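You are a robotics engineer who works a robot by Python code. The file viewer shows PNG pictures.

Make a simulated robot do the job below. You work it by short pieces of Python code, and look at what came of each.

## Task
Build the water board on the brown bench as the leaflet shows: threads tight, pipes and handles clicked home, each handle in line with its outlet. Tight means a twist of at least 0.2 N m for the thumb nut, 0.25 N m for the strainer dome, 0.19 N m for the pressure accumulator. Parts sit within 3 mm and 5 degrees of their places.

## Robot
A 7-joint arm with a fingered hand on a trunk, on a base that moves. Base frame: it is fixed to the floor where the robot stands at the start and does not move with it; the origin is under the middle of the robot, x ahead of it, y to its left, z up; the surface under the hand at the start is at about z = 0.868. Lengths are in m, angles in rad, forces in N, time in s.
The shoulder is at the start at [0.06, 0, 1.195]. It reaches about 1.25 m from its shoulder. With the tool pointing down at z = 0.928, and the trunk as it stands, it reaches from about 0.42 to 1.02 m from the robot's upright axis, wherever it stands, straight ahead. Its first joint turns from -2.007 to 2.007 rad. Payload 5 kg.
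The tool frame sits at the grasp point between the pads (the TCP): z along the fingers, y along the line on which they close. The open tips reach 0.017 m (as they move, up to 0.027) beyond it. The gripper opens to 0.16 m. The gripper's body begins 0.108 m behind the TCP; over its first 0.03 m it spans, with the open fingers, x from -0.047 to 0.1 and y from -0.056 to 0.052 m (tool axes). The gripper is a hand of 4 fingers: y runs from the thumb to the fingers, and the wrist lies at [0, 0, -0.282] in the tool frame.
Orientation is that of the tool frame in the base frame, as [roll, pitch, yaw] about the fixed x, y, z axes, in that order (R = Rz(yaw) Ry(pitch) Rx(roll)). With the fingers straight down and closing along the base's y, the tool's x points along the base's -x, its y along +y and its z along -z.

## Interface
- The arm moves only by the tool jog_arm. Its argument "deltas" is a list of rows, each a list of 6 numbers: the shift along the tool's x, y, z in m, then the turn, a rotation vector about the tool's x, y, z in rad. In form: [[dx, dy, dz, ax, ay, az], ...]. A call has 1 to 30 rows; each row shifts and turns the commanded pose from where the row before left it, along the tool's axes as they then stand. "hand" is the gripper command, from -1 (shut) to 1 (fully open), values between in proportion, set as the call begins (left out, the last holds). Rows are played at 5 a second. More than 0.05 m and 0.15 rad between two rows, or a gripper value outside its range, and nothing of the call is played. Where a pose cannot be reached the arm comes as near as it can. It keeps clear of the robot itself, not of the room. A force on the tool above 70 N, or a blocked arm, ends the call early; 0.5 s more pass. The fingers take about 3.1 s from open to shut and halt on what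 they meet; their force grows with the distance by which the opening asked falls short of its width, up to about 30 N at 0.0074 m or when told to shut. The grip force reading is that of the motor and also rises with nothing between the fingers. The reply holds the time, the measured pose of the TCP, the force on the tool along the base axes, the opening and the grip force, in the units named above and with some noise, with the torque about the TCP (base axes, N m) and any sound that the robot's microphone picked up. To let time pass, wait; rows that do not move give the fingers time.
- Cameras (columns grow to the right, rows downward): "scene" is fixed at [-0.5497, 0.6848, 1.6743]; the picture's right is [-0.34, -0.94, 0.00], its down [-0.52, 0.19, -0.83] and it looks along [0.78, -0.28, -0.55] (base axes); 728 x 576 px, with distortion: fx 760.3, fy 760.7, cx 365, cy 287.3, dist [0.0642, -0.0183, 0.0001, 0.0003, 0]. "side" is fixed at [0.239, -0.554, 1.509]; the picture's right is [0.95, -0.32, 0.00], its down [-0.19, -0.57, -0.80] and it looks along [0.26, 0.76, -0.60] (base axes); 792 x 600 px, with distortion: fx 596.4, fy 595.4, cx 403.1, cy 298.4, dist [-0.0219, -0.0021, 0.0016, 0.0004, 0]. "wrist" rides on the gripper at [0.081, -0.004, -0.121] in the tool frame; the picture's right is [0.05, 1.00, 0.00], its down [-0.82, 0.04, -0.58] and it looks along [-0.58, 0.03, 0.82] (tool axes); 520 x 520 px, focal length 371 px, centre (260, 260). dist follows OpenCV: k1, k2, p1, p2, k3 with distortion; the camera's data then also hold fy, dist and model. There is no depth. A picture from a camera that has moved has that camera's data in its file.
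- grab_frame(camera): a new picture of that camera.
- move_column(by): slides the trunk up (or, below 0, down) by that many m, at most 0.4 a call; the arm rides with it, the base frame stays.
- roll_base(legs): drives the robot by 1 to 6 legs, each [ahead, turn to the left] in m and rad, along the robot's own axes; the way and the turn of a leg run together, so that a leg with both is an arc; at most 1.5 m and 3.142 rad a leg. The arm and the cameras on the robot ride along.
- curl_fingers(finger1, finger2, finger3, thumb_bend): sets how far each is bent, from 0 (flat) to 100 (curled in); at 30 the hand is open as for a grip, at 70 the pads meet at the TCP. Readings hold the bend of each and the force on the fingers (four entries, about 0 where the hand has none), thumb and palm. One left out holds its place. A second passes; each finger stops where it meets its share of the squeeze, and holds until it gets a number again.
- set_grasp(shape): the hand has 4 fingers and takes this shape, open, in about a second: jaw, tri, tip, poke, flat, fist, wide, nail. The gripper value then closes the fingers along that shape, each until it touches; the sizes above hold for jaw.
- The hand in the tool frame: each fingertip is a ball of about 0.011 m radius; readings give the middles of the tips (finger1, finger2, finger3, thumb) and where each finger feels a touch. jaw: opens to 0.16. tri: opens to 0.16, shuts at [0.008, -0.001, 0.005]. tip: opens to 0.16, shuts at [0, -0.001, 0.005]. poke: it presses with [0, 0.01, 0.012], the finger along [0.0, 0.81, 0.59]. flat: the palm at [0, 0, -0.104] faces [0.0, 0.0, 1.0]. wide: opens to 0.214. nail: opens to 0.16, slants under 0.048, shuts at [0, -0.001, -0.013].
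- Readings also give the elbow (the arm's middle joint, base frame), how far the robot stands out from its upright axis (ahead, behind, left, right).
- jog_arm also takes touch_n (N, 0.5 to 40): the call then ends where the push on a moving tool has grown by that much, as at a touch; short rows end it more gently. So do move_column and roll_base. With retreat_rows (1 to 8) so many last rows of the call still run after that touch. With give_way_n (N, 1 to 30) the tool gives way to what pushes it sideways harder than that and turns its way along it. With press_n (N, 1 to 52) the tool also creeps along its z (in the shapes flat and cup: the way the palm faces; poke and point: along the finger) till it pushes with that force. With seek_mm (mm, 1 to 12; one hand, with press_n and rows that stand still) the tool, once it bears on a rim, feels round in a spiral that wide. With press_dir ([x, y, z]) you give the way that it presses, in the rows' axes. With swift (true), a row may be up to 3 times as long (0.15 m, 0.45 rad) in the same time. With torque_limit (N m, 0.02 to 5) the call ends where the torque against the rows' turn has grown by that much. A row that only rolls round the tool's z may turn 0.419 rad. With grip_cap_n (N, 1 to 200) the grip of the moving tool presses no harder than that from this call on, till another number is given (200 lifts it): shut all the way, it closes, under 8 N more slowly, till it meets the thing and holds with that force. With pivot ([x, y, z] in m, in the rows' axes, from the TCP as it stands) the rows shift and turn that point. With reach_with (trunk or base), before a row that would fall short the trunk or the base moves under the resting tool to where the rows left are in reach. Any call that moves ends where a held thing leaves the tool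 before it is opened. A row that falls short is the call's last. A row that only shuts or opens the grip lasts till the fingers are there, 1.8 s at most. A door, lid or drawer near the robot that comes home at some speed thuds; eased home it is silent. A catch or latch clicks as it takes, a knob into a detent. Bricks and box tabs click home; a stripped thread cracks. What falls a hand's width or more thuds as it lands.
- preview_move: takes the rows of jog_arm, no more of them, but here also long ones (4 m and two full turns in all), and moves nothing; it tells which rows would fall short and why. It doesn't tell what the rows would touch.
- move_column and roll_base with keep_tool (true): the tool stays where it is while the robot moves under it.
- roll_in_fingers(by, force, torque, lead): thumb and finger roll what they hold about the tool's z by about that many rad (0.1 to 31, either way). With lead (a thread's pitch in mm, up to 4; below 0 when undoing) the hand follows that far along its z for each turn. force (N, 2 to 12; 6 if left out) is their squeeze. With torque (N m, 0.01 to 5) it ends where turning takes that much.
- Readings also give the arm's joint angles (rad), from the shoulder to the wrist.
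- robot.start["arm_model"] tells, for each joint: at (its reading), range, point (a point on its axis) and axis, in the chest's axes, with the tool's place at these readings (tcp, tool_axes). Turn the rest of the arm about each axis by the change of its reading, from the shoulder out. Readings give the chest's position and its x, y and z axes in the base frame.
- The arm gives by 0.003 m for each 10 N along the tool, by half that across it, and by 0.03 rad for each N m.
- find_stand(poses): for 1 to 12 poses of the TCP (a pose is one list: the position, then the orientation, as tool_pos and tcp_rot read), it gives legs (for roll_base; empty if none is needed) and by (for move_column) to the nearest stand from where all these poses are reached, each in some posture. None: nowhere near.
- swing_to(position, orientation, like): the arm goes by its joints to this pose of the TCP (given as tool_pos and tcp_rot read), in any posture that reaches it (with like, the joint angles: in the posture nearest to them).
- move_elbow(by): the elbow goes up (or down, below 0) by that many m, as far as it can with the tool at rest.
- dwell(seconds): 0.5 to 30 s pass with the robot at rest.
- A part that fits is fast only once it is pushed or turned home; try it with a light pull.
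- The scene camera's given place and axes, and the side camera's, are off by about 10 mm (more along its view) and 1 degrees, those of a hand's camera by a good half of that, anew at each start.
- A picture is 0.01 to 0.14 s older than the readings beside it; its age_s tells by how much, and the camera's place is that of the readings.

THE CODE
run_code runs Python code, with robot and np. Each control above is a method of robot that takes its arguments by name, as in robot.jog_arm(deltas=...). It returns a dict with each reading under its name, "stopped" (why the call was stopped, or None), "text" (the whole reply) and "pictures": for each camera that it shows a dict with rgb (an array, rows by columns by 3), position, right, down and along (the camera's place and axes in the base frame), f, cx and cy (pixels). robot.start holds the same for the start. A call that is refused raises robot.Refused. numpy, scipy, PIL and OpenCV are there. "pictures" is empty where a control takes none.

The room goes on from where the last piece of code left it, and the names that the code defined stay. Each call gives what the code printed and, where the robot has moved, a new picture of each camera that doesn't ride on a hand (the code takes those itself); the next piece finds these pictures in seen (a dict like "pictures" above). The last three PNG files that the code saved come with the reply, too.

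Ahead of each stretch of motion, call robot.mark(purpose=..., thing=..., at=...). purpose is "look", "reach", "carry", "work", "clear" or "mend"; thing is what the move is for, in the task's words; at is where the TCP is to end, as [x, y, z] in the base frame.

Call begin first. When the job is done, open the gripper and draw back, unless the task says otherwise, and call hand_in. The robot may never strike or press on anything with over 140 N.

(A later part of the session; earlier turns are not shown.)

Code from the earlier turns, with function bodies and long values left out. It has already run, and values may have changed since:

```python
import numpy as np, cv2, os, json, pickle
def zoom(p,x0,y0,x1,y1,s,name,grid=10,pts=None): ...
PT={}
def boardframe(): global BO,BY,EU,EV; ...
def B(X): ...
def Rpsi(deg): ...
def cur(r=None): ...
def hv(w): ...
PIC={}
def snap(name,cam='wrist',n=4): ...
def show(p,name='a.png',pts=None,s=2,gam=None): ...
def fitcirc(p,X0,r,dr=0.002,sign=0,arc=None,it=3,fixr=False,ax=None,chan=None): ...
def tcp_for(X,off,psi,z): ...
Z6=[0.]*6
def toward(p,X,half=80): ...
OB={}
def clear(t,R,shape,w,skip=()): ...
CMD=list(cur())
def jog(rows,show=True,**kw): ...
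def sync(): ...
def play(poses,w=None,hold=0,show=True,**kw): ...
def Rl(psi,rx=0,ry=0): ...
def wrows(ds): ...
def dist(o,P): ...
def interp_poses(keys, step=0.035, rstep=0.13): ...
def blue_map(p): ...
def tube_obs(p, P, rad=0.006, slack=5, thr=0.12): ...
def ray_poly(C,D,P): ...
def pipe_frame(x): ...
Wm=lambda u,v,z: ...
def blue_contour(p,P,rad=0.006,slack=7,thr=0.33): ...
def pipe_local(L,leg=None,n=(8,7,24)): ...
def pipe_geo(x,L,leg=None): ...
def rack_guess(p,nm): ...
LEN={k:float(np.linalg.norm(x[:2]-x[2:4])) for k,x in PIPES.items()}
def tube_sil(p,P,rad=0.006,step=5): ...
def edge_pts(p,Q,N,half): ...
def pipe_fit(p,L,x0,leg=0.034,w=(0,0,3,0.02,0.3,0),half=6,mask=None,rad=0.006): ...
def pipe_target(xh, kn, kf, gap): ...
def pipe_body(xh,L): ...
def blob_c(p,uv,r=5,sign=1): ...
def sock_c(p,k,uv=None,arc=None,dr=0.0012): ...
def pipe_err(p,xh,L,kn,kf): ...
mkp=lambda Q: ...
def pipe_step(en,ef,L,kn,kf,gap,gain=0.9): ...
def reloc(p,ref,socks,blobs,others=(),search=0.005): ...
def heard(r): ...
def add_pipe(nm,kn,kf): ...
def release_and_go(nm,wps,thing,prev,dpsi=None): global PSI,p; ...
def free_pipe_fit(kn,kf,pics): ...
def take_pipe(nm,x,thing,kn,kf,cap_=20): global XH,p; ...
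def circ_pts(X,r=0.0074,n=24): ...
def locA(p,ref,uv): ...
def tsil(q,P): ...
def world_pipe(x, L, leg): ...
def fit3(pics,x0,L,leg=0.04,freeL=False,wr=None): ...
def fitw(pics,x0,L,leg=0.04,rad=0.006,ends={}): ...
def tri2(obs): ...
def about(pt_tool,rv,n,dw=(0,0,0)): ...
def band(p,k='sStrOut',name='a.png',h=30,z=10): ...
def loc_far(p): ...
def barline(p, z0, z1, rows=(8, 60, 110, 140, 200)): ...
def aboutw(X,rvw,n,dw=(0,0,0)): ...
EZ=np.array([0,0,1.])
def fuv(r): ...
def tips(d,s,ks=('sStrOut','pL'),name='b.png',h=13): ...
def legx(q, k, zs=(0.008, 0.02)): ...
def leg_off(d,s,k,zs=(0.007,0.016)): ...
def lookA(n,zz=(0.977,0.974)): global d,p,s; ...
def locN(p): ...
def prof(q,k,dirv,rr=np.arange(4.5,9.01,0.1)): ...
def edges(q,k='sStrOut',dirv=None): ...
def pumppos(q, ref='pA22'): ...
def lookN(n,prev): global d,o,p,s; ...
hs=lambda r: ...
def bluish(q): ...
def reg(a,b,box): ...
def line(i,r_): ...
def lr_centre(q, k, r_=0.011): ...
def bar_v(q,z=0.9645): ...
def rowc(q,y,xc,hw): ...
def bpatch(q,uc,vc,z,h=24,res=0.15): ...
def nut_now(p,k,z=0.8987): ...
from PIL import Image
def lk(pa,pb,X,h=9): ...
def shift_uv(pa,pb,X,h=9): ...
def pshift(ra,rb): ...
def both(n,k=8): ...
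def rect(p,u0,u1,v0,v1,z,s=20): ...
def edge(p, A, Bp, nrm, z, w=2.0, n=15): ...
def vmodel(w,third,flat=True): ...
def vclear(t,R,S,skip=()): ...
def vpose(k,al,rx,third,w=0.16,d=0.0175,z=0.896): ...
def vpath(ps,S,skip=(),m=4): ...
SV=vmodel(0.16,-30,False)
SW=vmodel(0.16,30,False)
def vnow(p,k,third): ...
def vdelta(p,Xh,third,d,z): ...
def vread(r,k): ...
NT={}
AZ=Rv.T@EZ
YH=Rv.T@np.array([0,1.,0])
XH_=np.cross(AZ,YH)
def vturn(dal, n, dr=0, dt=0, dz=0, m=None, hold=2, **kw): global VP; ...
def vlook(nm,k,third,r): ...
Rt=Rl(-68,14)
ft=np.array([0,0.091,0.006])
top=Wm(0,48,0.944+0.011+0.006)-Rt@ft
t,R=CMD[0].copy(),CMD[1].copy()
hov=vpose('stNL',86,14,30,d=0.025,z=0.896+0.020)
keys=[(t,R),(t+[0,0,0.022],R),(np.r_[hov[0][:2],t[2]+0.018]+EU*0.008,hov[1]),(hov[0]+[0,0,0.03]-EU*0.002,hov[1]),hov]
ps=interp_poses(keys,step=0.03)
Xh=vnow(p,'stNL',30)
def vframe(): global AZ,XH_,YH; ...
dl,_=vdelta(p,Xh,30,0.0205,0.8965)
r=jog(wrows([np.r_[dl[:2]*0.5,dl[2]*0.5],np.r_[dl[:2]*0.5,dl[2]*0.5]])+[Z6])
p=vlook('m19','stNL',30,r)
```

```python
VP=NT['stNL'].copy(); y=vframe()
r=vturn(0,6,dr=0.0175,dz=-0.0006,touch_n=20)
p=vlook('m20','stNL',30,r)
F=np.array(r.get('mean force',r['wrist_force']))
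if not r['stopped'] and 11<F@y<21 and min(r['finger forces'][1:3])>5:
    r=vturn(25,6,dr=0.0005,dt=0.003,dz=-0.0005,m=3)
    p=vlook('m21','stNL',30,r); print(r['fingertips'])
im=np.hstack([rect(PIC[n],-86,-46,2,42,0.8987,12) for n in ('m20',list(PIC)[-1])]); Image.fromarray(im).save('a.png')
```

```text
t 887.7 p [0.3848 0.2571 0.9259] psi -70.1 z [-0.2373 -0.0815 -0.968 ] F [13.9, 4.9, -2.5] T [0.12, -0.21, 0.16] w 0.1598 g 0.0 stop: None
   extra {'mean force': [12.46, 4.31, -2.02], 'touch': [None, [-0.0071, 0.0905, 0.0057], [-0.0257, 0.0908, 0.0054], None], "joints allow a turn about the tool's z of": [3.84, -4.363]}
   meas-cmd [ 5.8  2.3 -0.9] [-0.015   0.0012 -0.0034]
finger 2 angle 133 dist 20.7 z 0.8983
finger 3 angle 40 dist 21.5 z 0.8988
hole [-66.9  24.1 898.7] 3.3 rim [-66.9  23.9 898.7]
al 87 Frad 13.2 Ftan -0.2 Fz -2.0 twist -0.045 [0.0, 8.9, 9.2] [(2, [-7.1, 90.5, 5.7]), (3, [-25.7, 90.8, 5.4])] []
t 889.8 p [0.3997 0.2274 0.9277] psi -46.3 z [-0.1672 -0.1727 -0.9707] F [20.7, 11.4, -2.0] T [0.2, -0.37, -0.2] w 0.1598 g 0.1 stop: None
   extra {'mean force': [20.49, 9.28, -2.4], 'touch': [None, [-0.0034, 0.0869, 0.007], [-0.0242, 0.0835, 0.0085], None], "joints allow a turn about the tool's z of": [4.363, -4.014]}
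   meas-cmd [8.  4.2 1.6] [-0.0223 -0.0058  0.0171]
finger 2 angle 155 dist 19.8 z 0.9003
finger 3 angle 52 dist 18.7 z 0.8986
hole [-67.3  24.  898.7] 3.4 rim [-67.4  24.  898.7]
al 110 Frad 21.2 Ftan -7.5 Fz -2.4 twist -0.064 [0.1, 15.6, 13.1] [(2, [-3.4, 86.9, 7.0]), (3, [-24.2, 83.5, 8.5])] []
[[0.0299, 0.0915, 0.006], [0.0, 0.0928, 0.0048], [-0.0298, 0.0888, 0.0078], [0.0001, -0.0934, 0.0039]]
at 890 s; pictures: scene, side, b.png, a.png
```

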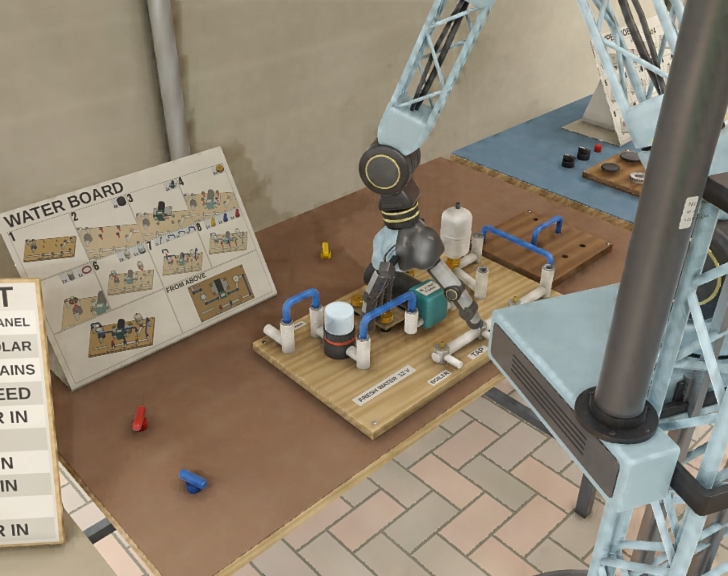

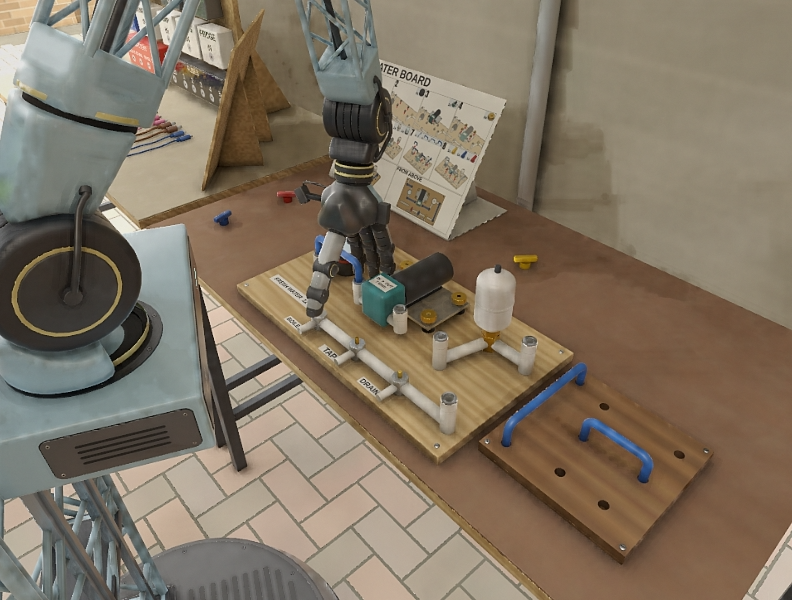

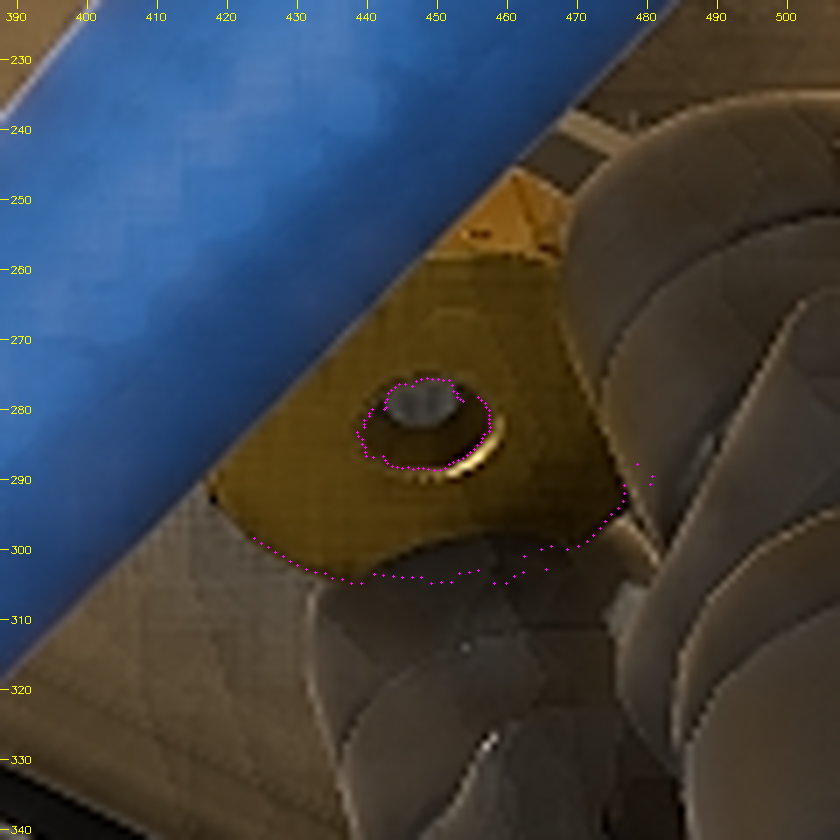

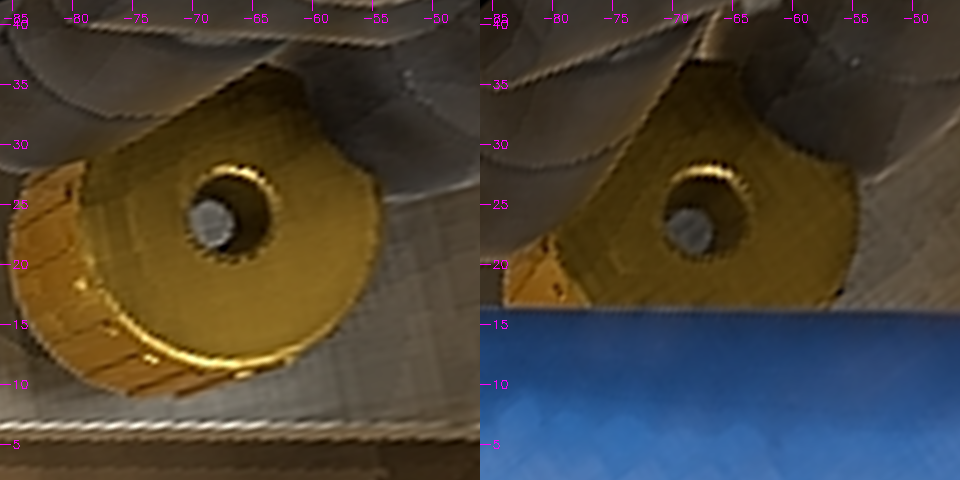

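```python
r=vturn(35,7,dr=-0.006,dt=-0.003,dz=-0.002,m=3)
p=vlook('m22','stNL',30,r); print(r['fingertips'],r['bend'],vclear(*cur(),SW,('stNL','plate')))
show(p,'a.png'); both('m22'); pshift('m17','m22')
```

```text
t 892.1 p [0.4313 0.1944 0.926 ] psi -10.4 z [-0.0596 -0.251  -0.9662] F [-1.9, -2.6, 9.1] T [0.6, 0.1, 0.11] w 0.1589 g 0.0 stop: None
   extra {'mean force': [0.3, 1.1, 4.76], 'touch': [[0.0373, 0.0674, -0.0567], [-0.006, 0.0862, 0.0092], [-0.0263, 0.0907, 0.0039], None], "joints allow a turn about the tool's z of": [4.887, -3.316], 'heard': 'snap'}
   meas-cmd [-5.8 -1.9  1.2] [-0.0026  0.0189 -0.0038]
finger 2 angle 243 dist 18.5 z 0.8976
finger 3 angle 103 dist 17.2 z 0.8976
hole [-65.3  22.2 898.7] 4.5 rim [-65.8  21.4 898.7]
al 146 Frad 1.1 Ftan -0.1 Fz 4.8 twist 0.053 [2.6, 17.6, 6.8] [(1, [37.3, 67.4, -56.7]), (2, [-6.0, 86.2, 9.2]), (3, [-26.3, 90.7, 3.9])] ['heard: snap']
[[0.0299, 0.0915, 0.006], [0.0001, 0.0812, 0.0087], [-0.0301, 0.0952, 0.0046], [0.0001, -0.0934, 0.0039]] [29.0, 34.0, 27.0, 30.0] (-2.0, 'pipeA', (30, 76, -64))
  label side [-45.5   75.59  31.33] scene [ 2.   -0.05 16.88]
    pR2 side [ 0.62  1.01 12.05] scene [ 2.4   1.6  13.03]
     pL side [ 4.12 -1.91 23.64] scene [ 1.01 -0.43  9.14]
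     v2 side [ 4.75  1.74 24.  ] scene [0.21 0.21 3.18]
 sAccIn side [0.25 0.25 9.9 ] scene [-1.28 -1.77 25.23]
at 892 s; pictures: scene, side, b.png, a.png
```

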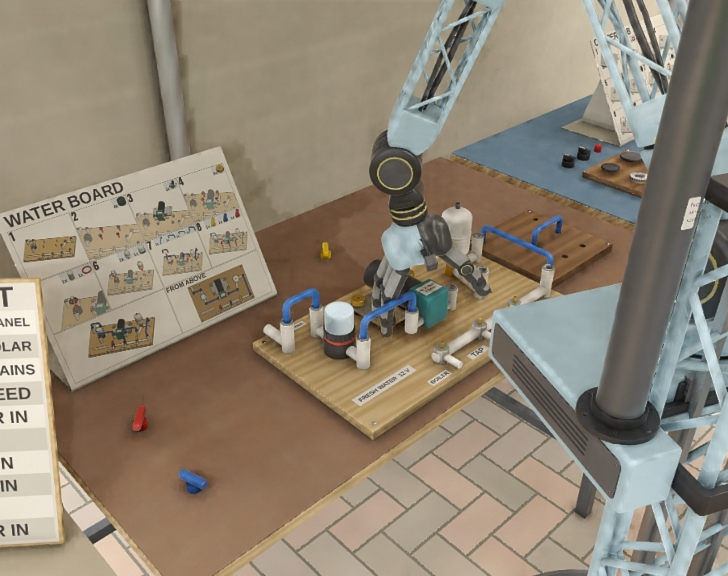

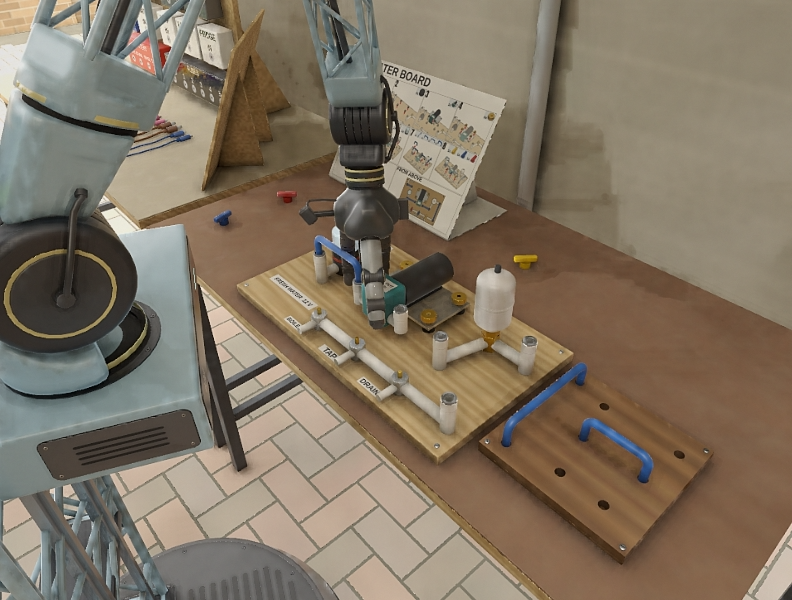

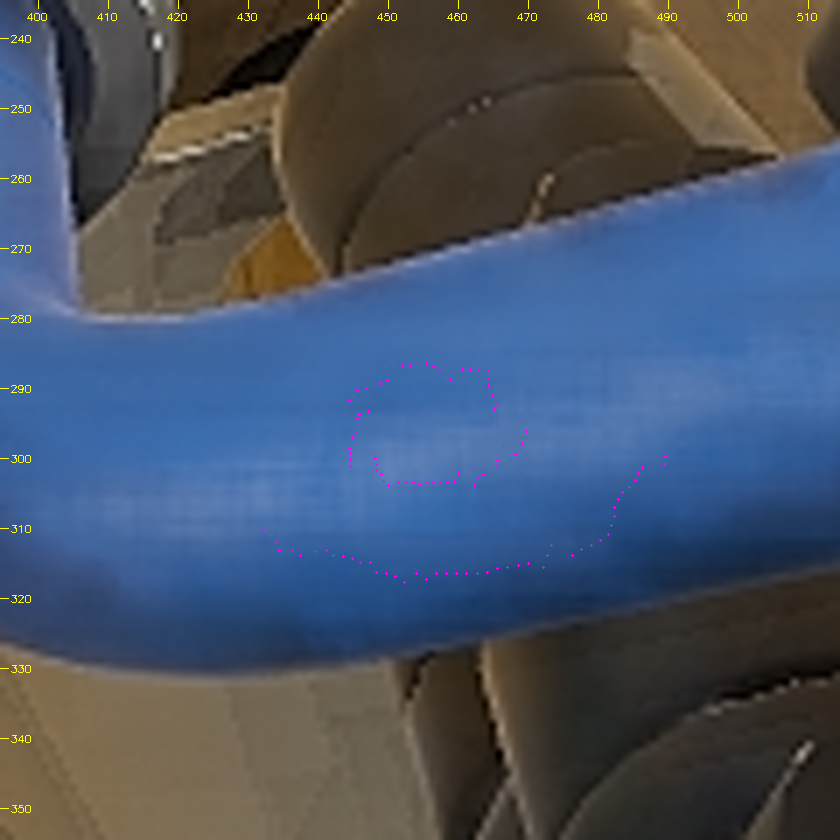

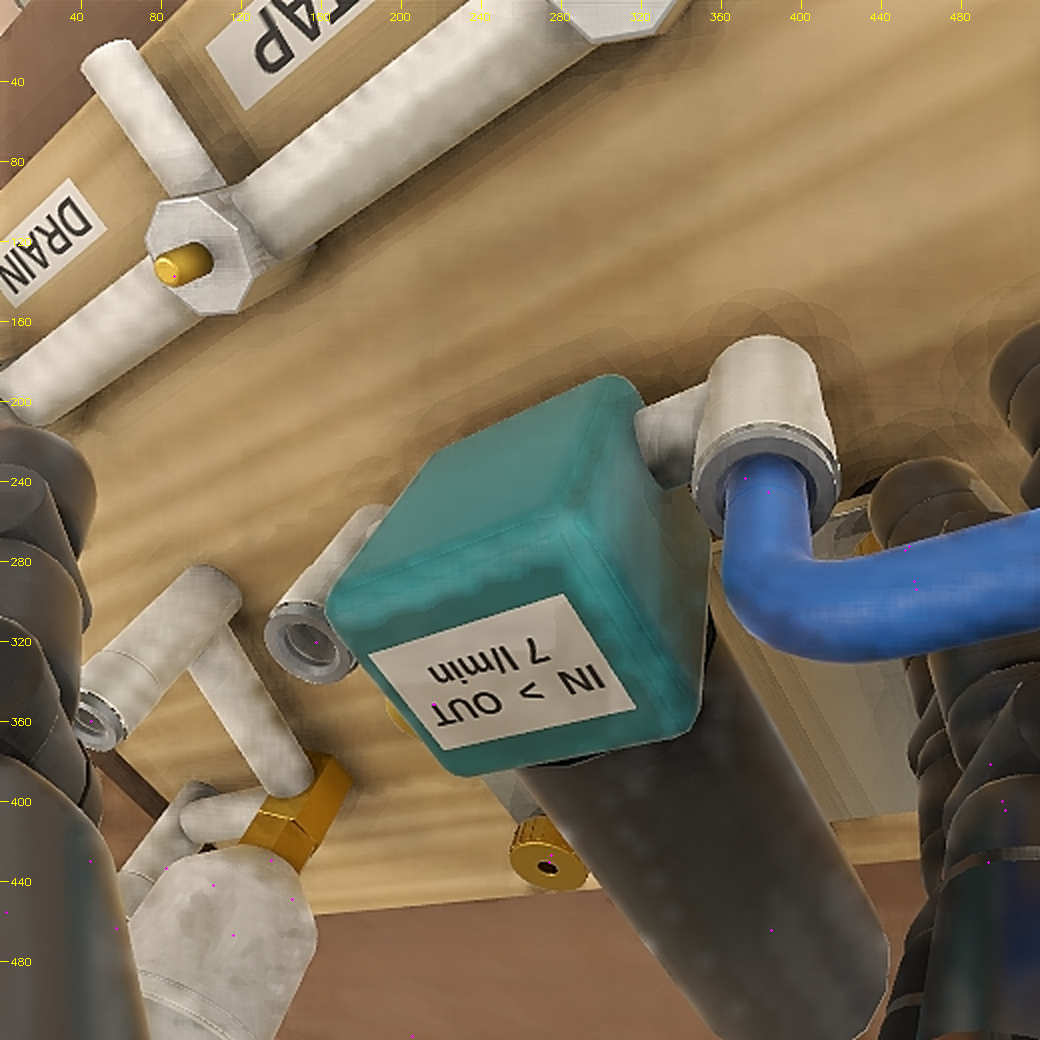

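```python
t,R=cur()
for d in [(0,0,0.0),(0,0.003,0.008),(0,0.005,0.02),(0,0.006,0.04),(0,0.006,0.07)]:
    q=t+EU*d[0]+EV*d[1]+EZ*d[2]; P=q+(SW[:,:3]/1000)@R.T; Pb=np.c_[(P-BO)@EU,(P-BO)@EV,P[:,2]]*1000
    print(d,[(n,round(float((dist(OB[n],Pb)-SW[:,3]).min()),1)) for n in ('pipeA','leg2A','pL','motor','head','dome','collar')])
zoom(PIC['m22c'],340,250,470,360,7,'a.png')
```

```text
(0, 0, 0.0) [('pipeA', -2.0), ('leg2A', 29.3), ('pL', 25.1), ('motor', 27.6), ('head', 34.1), ('dome', 31.6), ('collar', 28.8)]
(0, 0.003, 0.008) [('pipeA', 4.3), ('leg2A', 31.2), ('pL', 26.1), ('motor', 25.8), ('head', 36.1), ('dome', 30.0), ('collar', 27.6)]
(0, 0.005, 0.02) [('pipeA', 6.7), ('leg2A', 31.9), ('pL', 26.8), ('motor', 24.9), ('head', 37.6), ('dome', 29.0), ('collar', 29.9)]
(0, 0.006, 0.04) [('pipeA', 7.6), ('leg2A', 32.3), ('pL', 28.1), ('motor', 28.2), ('head', 38.3), ('dome', 28.9), ('collar', 40.8)]
(0, 0.006, 0.07) [('pipeA', 2.6), ('leg2A', 32.9), ('pL', 42.9), ('motor', 42.5), ('head', 42.0), ('dome', 41.6), ('collar', 59.5)]
at 892 s; pictures: a.png
```

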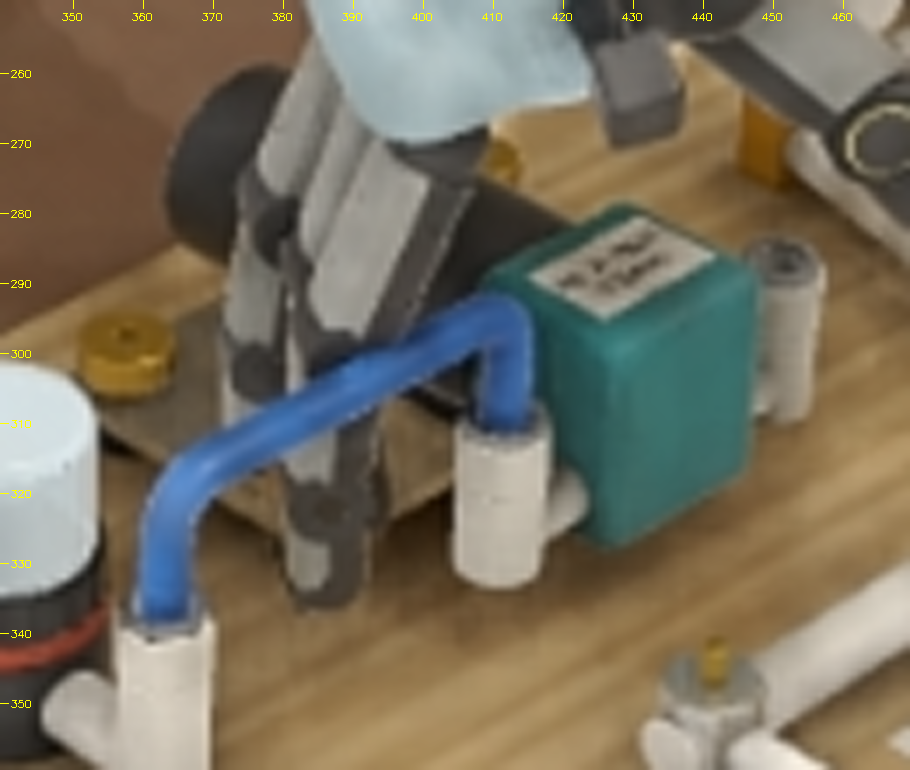

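```python
robot.mark(purpose='clear',thing='thumb nut (near left)',at=[float(v) for v in t+EV*0.022+EZ*0.08])
r=jog(wrows([EV*0.003+EZ*0.006,EV*0.004+EZ*0.014,EV*0.005+EZ*0.022,EV*0.006+EZ*0.024,EV*0.004+EZ*0.014])+[Z6]*2)
print(heard(r),r['bend'])
p=snap('m23',n=8); both('m23'); show(p,'a.png'); pshift('m8','m23')
```

```text
t 893.8 p [0.4529 0.2041 1.0041] psi -10.7 z [-0.044  -0.2618 -0.9641] F [-0.2, 0.9, -0.4] T [0.03, 0.02, -0.02] w 0.1596 g 0.0 stop: None
   extra {'mean force': [-0.19, 0.01, -0.03], "joints allow a turn about the tool's z of": [4.887, -3.316]}
   meas-cmd [-3.  -0.4 -1. ] [ 0.0061 -0.0032  0.0018]
[] [29.0, 30.0, 30.0, 30.0]
  label side [ 0.88 -0.15 15.46] scene [ 1.14  0.6  10.11]
    pR2 side [0.89 1.02 9.71] scene [2.06 1.34 8.07]
     pL side [ 0.87 -0.    8.35] scene [0.99 0.42 6.27]
     v2 side [ 0.02 -0.02  2.08] scene [ 0.07 -0.05  1.3 ]
 sAccIn side [0.3  0.09 5.4 ] scene [ 0.   -0.08  4.26]
at 894 s; pictures: scene, side, a.png
```

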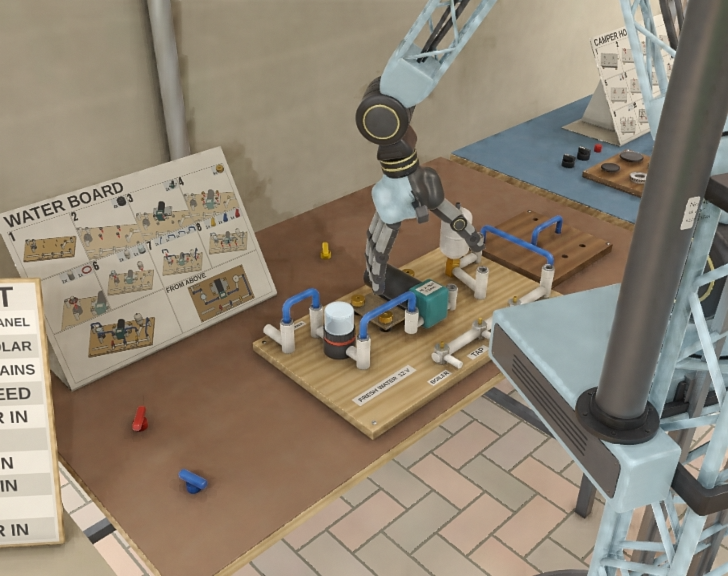

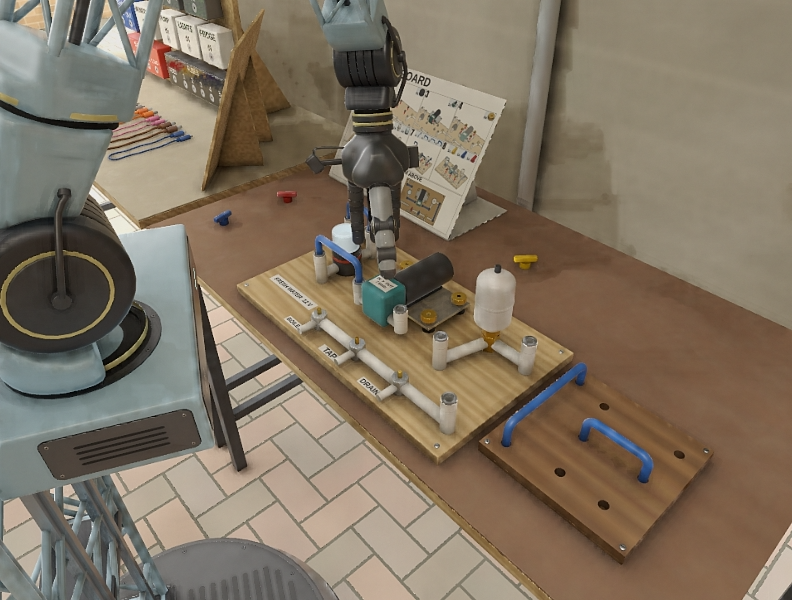

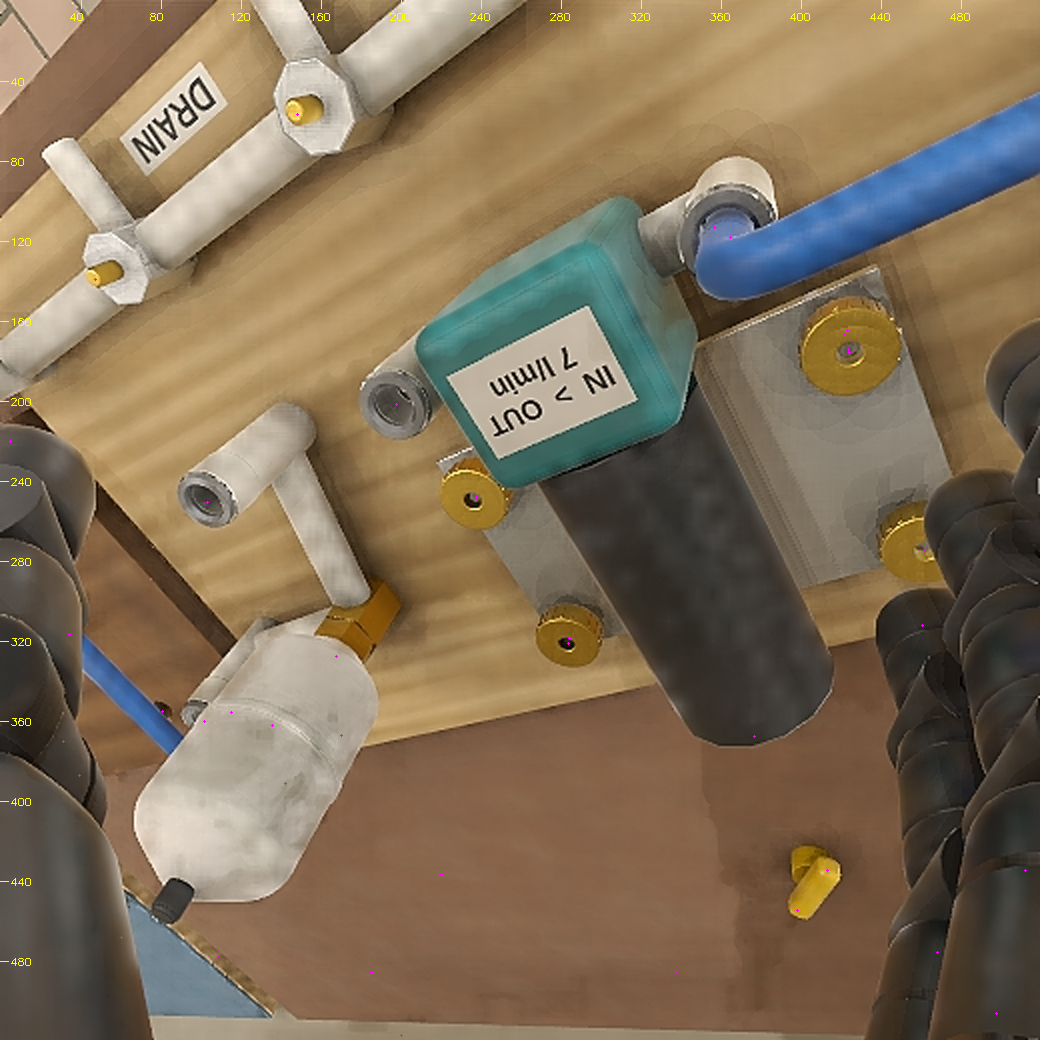

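```python
p=PIC['m23']; p.pop('extra',None)
o={}; EE=[]
for k in ('stNL','stNR','stFR'):
    X0=np.r_[PT[k][:2],0.8989]; a=toward(p,X0,0)[0]
    Xr,r2,res2,E=fitcirc(p,X0,0.0126,dr=0.002,chan=(-0.3,-1,1.2),it=4,arc=(a+100,a+260),fixr=True)
    Xh,rr,res,E2=fitcirc(p,Xr,0.0036,dr=0.001,sign=0,it=3); print(k,np.round(B(Xr),2),np.round(B(Xh),2),round(rr*1000,2),np.round(B(PT[k]),2)); EE+=[E,E2]
for k in ('sAccIn','pR2'):
    X,r_,res,E=fitcirc(p,PT[k],0.0074,dr=0.0015,it=3,fixr=True); print(k,np.round(B(X),2),np.round(B(PT[k]),2),round(res*1000,2)); EE.append(E)
print('left edge',np.round(edge(p,(-80,40),(-80,60),(1,0),0.884,2.5),2),np.round(edge(p,(-80,60),(-80,75),(1,0),0.884,2.5),2),'right',np.round(edge(p,(80,45),(80,70),(1,0),0.884,2.5),2))
print('near L',np.round(edge(p,(-45,7),(-76,7),(0,1),0.884,2.5),2),'far L',np.round(edge(p,(-38,108),(-50,108),(0,1),0.884,2.5),2))
zoom(p,160,90,500,350,3,'a.png',pts=np.vstack(EE))
im=np.vstack([np.hstack([rect(p,-88,-40,0,112,0.884,9),rect(p,40,88,0,112,0.884,9)])]); Image.fromarray(im).save('b.png')
Image.fromarray(np.hstack([rect(p,36,66,-42,-12,0.929,18),rect(p,126,156,-42,-12,0.929,18)])).save('c.png')
```

```text
stNL [-66.23  22.43 898.9 ] [-66.41  22.96 898.9 ] 3.69 [-66.11  22.02 895.74]
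stNR [ 66.42  22.07 898.9 ] [ 66.19  21.66 898.9 ] 2.99 [ 65.84  22.37 895.78]
stFR [ 66.14  94.27 898.9 ] [ 66.27  94.19 898.9 ] 2.8 [ 66.26  94.34 895.75]
sAccIn [142.74 -27.27 929.04] [141.15 -27.1  929.04] 0.27
pR2 [ 51.47 -28.19 928.  ] [ 50.95 -27.84 928.  ] 0.25
left edge [-80.42   0.08] [-80.52   0.07] right [80.24  0.07]
near L [5.96 0.08] far L [107.72   0.27]
at 894 s; pictures: a.png, b.png, c.png
```

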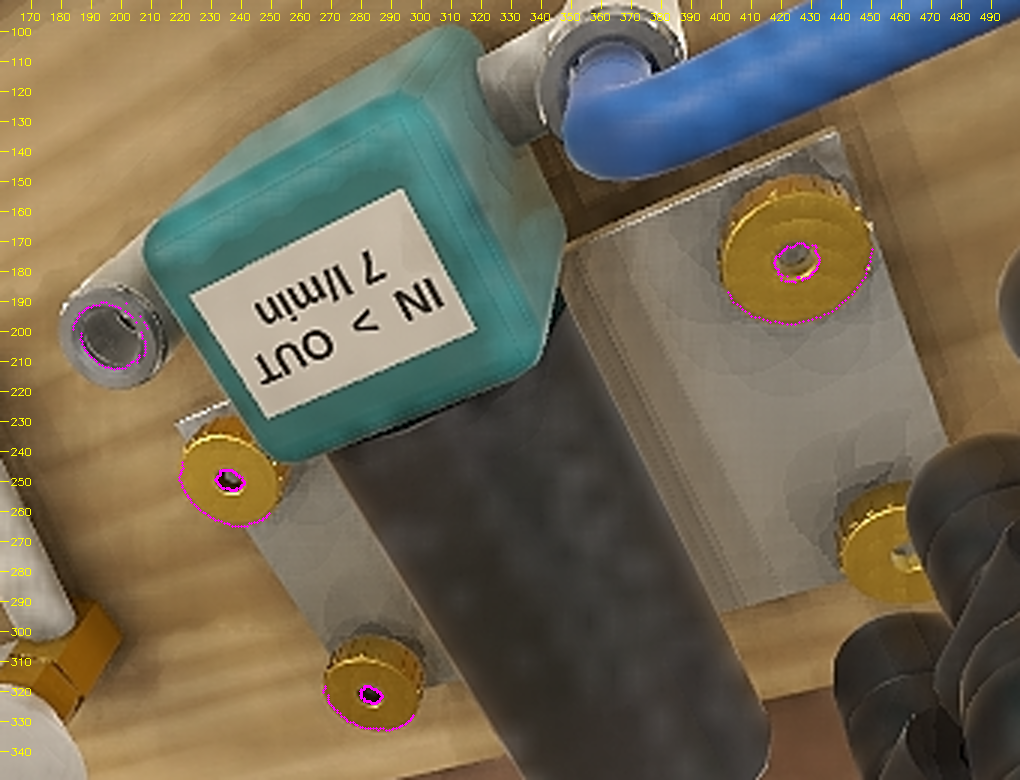

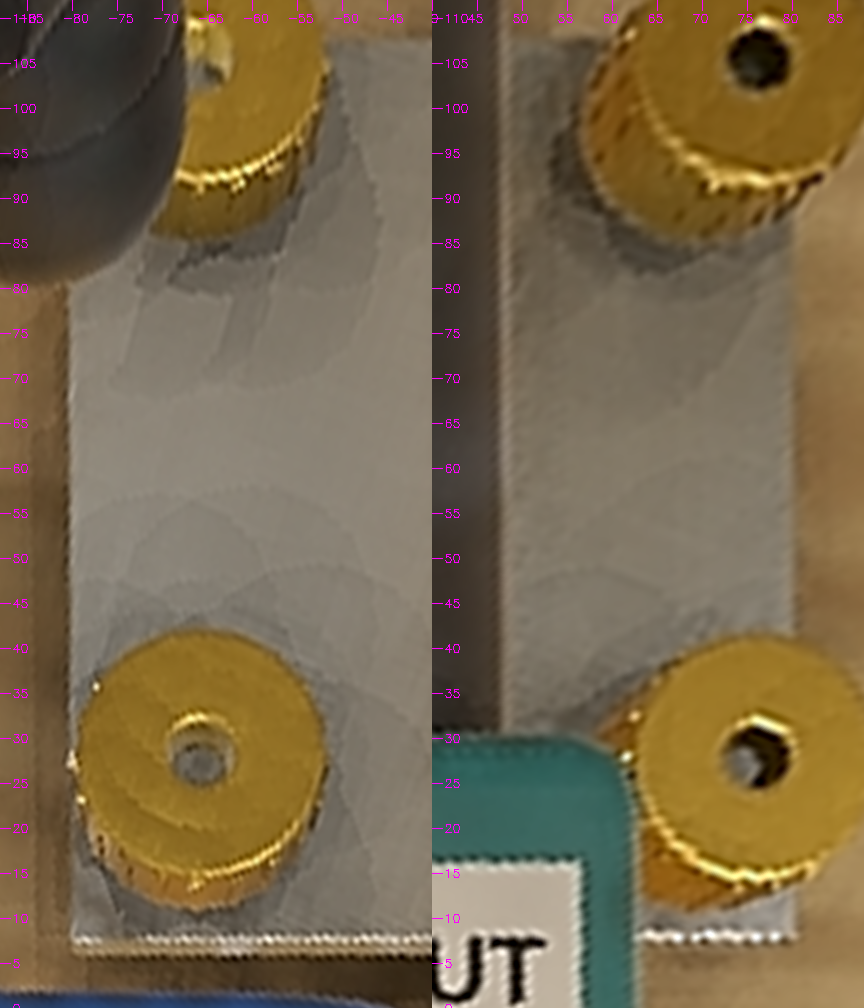

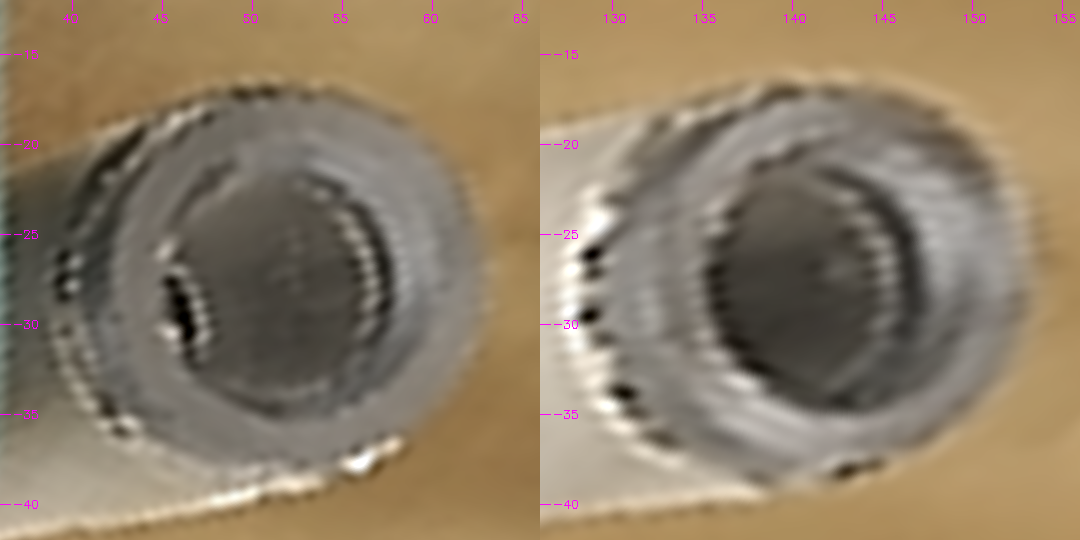

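```python
sync(); t,R=cur()
cA=Wm(-109.5,-26.4,0.9645); PSI=-66.7; tg=tcp_for(cA,(0,-0.001),PSI,0.992)
robot.mark(purpose='reach',thing='pipe between strainer and pump',at=[float(tg[0]),float(tg[1]),0.9715])
keys=[(t,R),(t*0.5+tg*0.5+[0,0,0.022],Rl(-38,6)),(tg+[0,0,0.014],Rpsi(PSI)),(tg,Rpsi(PSI))]
ps=interp_poses(keys,step=0.014,rstep=0.1); print(len(ps))
print([clear(a,A,'jaw',max(0.028,0.16-0.01*i))[0] for i,(a,A) in enumerate(ps)])
r=play(ps,0.028,hold=2)
p=snap('m24',n=6); x,res,O=pipe_fit(p,LEN['A'],[0,-0.001,0.0275,0,0,0],leg=0.032,w=(0,0,1.0,1,1,0)); print(np.round(x*1000,1),res,len(O)); show(p,'a.png',pts=O)
```

```text
13
[26.5, 33.1, 39.0, 43.8, 47.3, 49.4, 49.4, 47.7, 45.5, 42.5, 38.4, 29.2, 20.0]
t 896.9 p [0.4032 0.2905 0.9926] psi -66.7 z [-0.0001  0.0043 -1.    ] F [1.0, -0.1, -0.3] T [-0.01, 0.03, 0.0] w 0.0265 g 0.0 stop: None
   extra {'mean force': [0.45, -0.08, -0.07], "joints allow a turn about the tool's z of": [3.665, -4.363]}
   meas-cmd [ 1.4 -0.1  0.6] [-0.0016  0.004  -0.0005]
   err mm [ 1.4 -0.1  0.6] rows 13
[ 1.3 -2.2 31.7  0.  -0.1 10.7] 0.14565795470059895 170
at 897 s; pictures: scene, side, a.png
```

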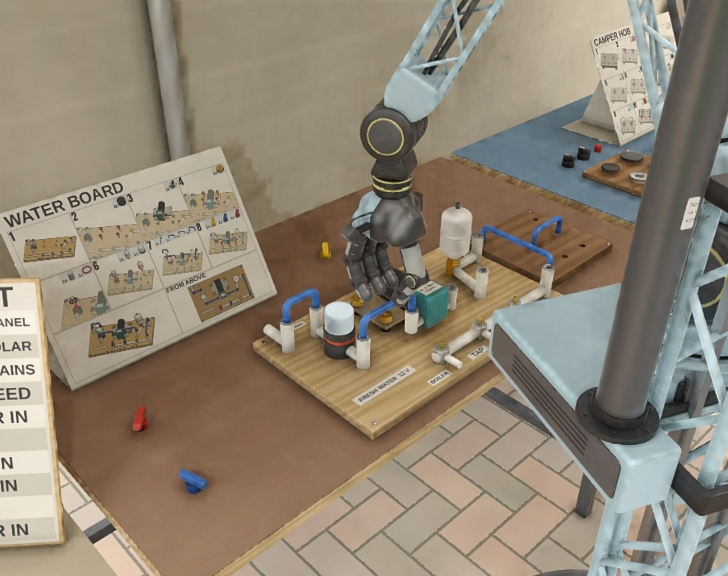

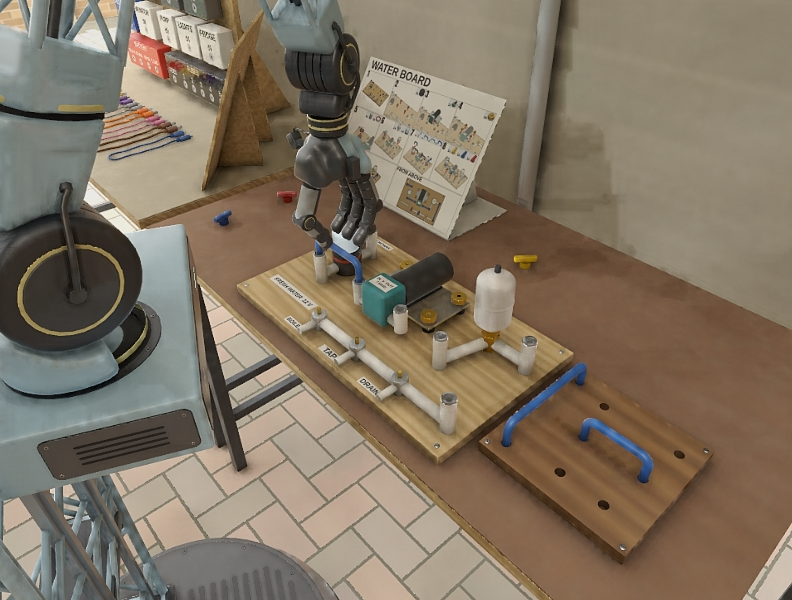

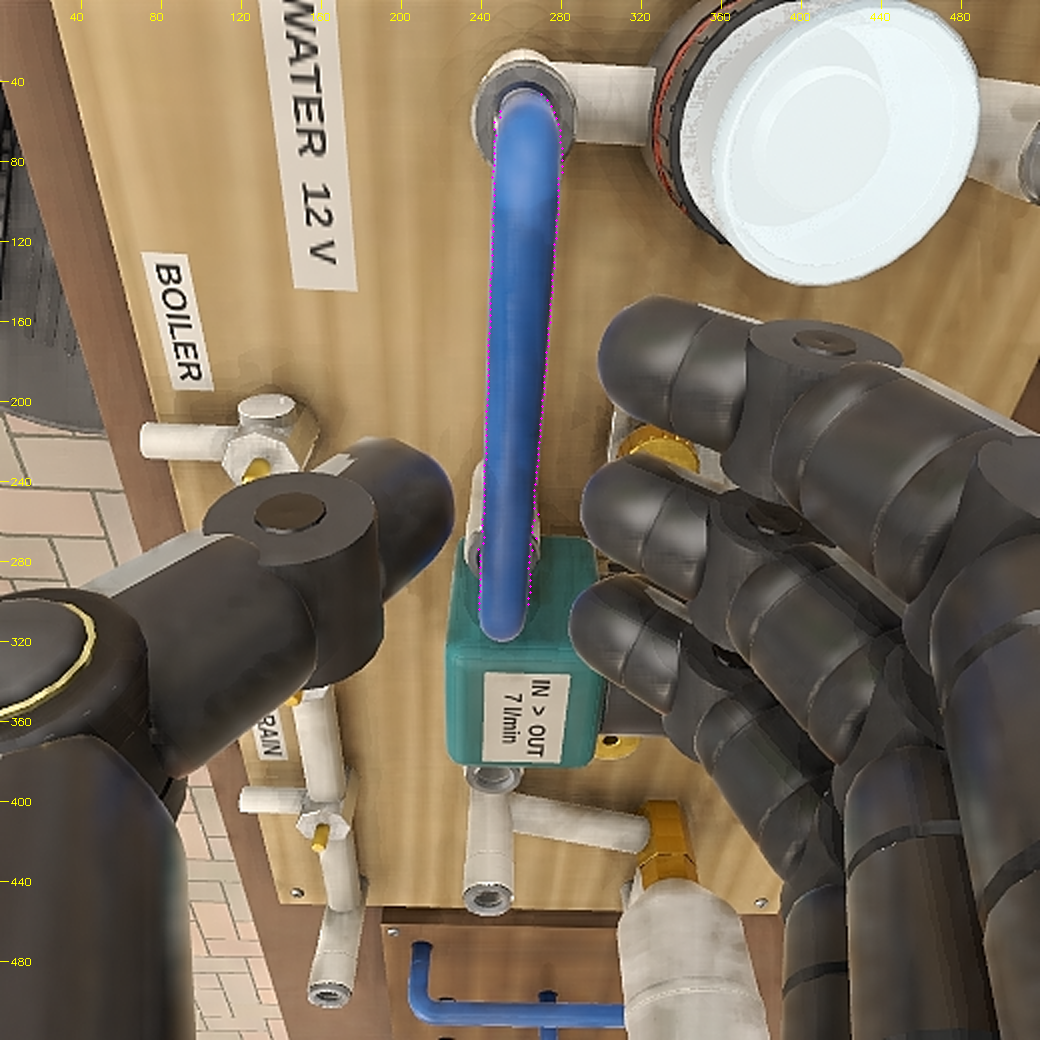

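```python
for nm in ('pA4','pA22','m24'):
    q=dict(PIC[nm]); q.pop('extra',None)
    L={k:lr_centre(q,k) for k in ('sStrOut','pL','pR2','sAccIn')}
    v={k:B(PT[k])[1]+L[k][0] for k in L}; u={k:B(PT[k])[0] for k in L}
    line_=lambda uu:v['sStrOut']+(v['sAccIn']-v['sStrOut'])*(uu-u['sStrOut'])/(u['sAccIn']-u['sStrOut'])
    print(nm,{k:(round(v[k]-line_(u[k]),2),round(L[k][1],1)) for k in L})
q=PIC['m24']; locN(q); print(pumppos(q))
q=dict(q)
Image.fromarray(np.hstack([rect(q,-182,-152,-42,-12,0.929,10),rect(q,-67,-37,-42,-12,0.929,10),rect(q,36,66,-42,-12,0.929,10),rect(q,126,156,-42,-12,0.929,10)])).save('b.png')
```

```text
pA4 {'sStrOut': (np.float64(0.0), np.float64(21.8)), 'pL': (np.float64(-0.44), np.float64(21.2)), 'pR2': (np.float64(-0.47), np.float64(22.8)), 'sAccIn': (np.float64(0.0), np.float64(20.7))}
pA22 {'sStrOut': (np.float64(0.0), np.float64(21.9)), 'pL': (np.float64(-1.9), np.float64(20.7)), 'pR2': (np.float64(-1.31), np.float64(25.7)), 'sAccIn': (np.float64(0.0), np.float64(23.3))}
m24 {'sStrOut': (np.float64(0.0), np.float64(22.2)), 'pL': (np.float64(-2.77), np.float64(22.0)), 'pR2': (np.float64(-0.35), np.float64(22.7)), 'sAccIn': (np.float64(0.0), np.float64(22.3))}
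extra [ 0.3  0.3  0.2 -0.3  1.3 -0.7] res [ 0.6  0.3 -0.4 -0.3 -0.   0.2  0.1 -0.2 -0.   0. ]
[0.65 0.37 0.93]
at 897 s; pictures: b.png
```

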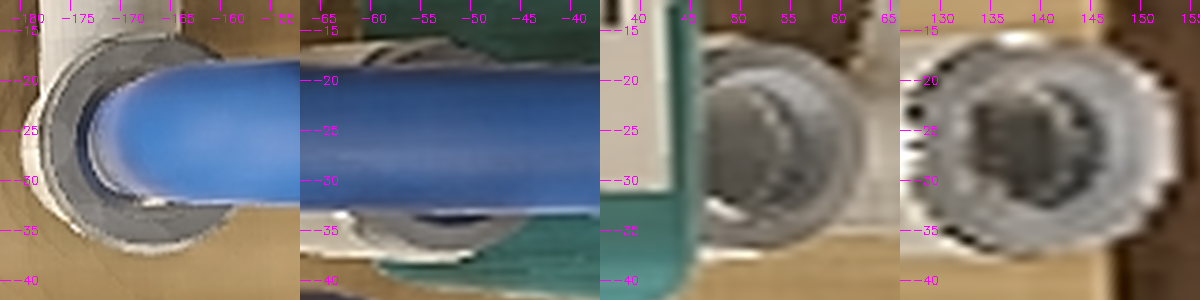

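```python
sync()
d=np.array([0.001,-0.001,0.0208])
r=jog([np.r_[d*0.55,0,0,0.005],np.r_[d*0.35,0,0,0.003],np.r_[d*0.1,0,0,0]]+[Z6]*6,hand=hv(0.022)) if False else jog([np.r_[d*0.55,0,0,0.005],np.r_[d*0.35,0,0,0.003],np.r_[d*0.1,0,0,0]])
r=jog([Z6]*5,hand=-1,grip_cap_n=16); print(r['finger forces'],r.get('touch'),heard(r))
robot.mark(purpose='work',thing='pipe between strainer and pump',at=[float(v) for v in cur()[0]])
r=jog(wrows([-EZ*0.001]*5)+[Z6]*2,touch_n=10); fuv(r) if 'mean force' in r else print(heard(r))
```

```text
t 897.9 p [0.4008 0.2903 0.9714] psi -67.2 z [-0.0009  0.0007 -1.    ] F [0.4, -0.6, -0.2] T [-0.03, -0.03, 0.0] w 0.0267 g 0.2 stop: None
   extra {"joints allow a turn about the tool's z of": [3.84, -4.363]}
   meas-cmd [-1.1 -0.8 -0.4] [ 0.0021 -0.003   0.002 ]
t 899.6 p [0.4012 0.2906 0.9714] psi -67.2 z [ 0.0007  0.0025 -1.    ] F [2.1, 1.2, 0.7] T [0.04, 0.0, -0.05] w 0.0054 g 16.1 stop: None
   extra {'mean force': [0.86, 0.34, 0.42], 'touch': [[0.0299, 0.0048, 0.0079], [0.0001, 0.0057, 0.0074], [-0.0302, 0.0048, 0.0088], [0.0001, -0.0067, 0.0074]], "joints allow a turn about the tool's z of": [3.84, -4.363]}
   meas-cmd [-0.4 -0.3 -0.3] [-0.0006 -0.0013  0.0015]
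[6.0, 4.0, 5.7, 0.1, 13.6, 0.0] [[0.0299, 0.0048, 0.0079], [0.0001, 0.0057, 0.0074], [-0.0302, 0.0048, 0.0088], [0.0001, -0.0067, 0.0074]] []
t 901.3 p [0.4013 0.2907 0.9713] psi -67.2 z [-0.0009  0.0007 -1.    ] F [0.8, 0.8, 2.4] T [0.0, -0.04, 0.01] w 0.0054 g 16.1 stop: stopped in row 6: the force on the tool changed by as much as was asked; the commanded pose now lies on the row's line, as far along as the tool got
   extra {'touch': [[0.0287, 0.0051, 0.0079], [0.0003, 0.005, 0.0076], [-0.0299, 0.0045, 0.0085], [-0.0006, -0.0069, 0.0077]], "joints allow a turn about the tool's z of": [3.84, -4.363], 'stopped in row 6': "the force on the tool changed by as much as was asked; the commanded pose now lies on the row's line, as far along as the tool got"}
   meas-cmd [-0.2 -0.1  4.7] [ 0.0018 -0.0019  0.0011]
["stopped in row 6: the force on the tool changed by as much as was asked; the commanded pose now lies on the row's line, as far along as the tool got"]
at 901 s; pictures: scene, side
```

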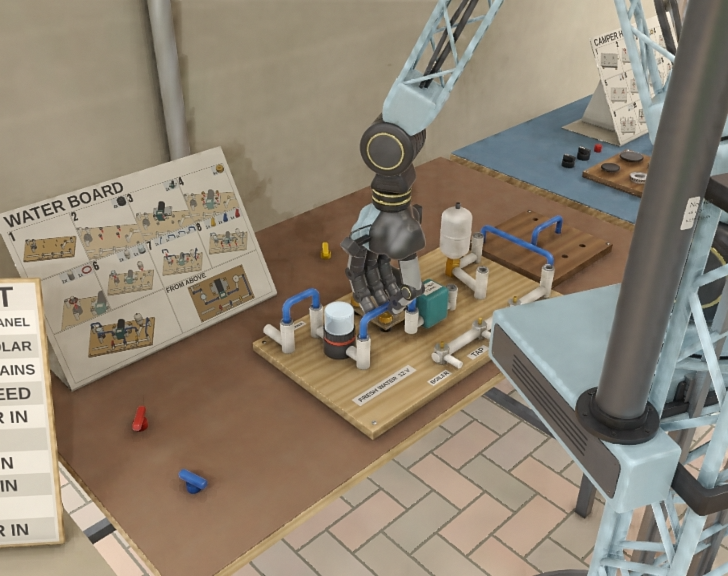

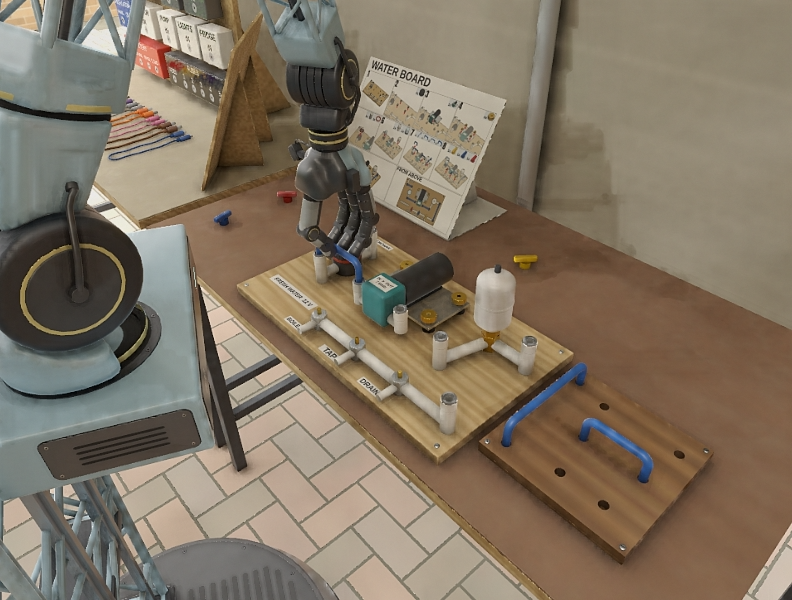

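```python
r=jog(wrows([EZ*0.001]*3)+[Z6]*3); fuv(r); print(r.get('touch'))
```

```text
t 902.5 p [0.4021 0.2896 0.9723] psi -67.2 z [-0.0009  0.0007 -1.    ] F [1.0, -0.7, -4.3] T [-0.01, -0.01, -0.04] w 0.0052 g 16.1 stop: None
   extra {'mean force': [0.42, -0.7, -4.54], 'touch': [[0.0296, 0.0044, 0.0082], [0.0002, 0.0056, 0.0075], [-0.0305, 0.0052, 0.0078], [-0.0006, -0.0064, 0.0075]], "joints allow a turn about the tool's z of": [3.84, -4.363]}
   meas-cmd [ 0.8 -1.1 -2. ] [-0.  0. -0.]
F uvz [ 0.8  0.1 -4.5] T uvz [ 0.01 -0.01 -0.04] []
[[0.0296, 0.0044, 0.0082], [0.0002, 0.0056, 0.0075], [-0.0305, 0.0052, 0.0078], [-0.0006, -0.0064, 0.0075]]
at 903 s; pictures: scene, side
```

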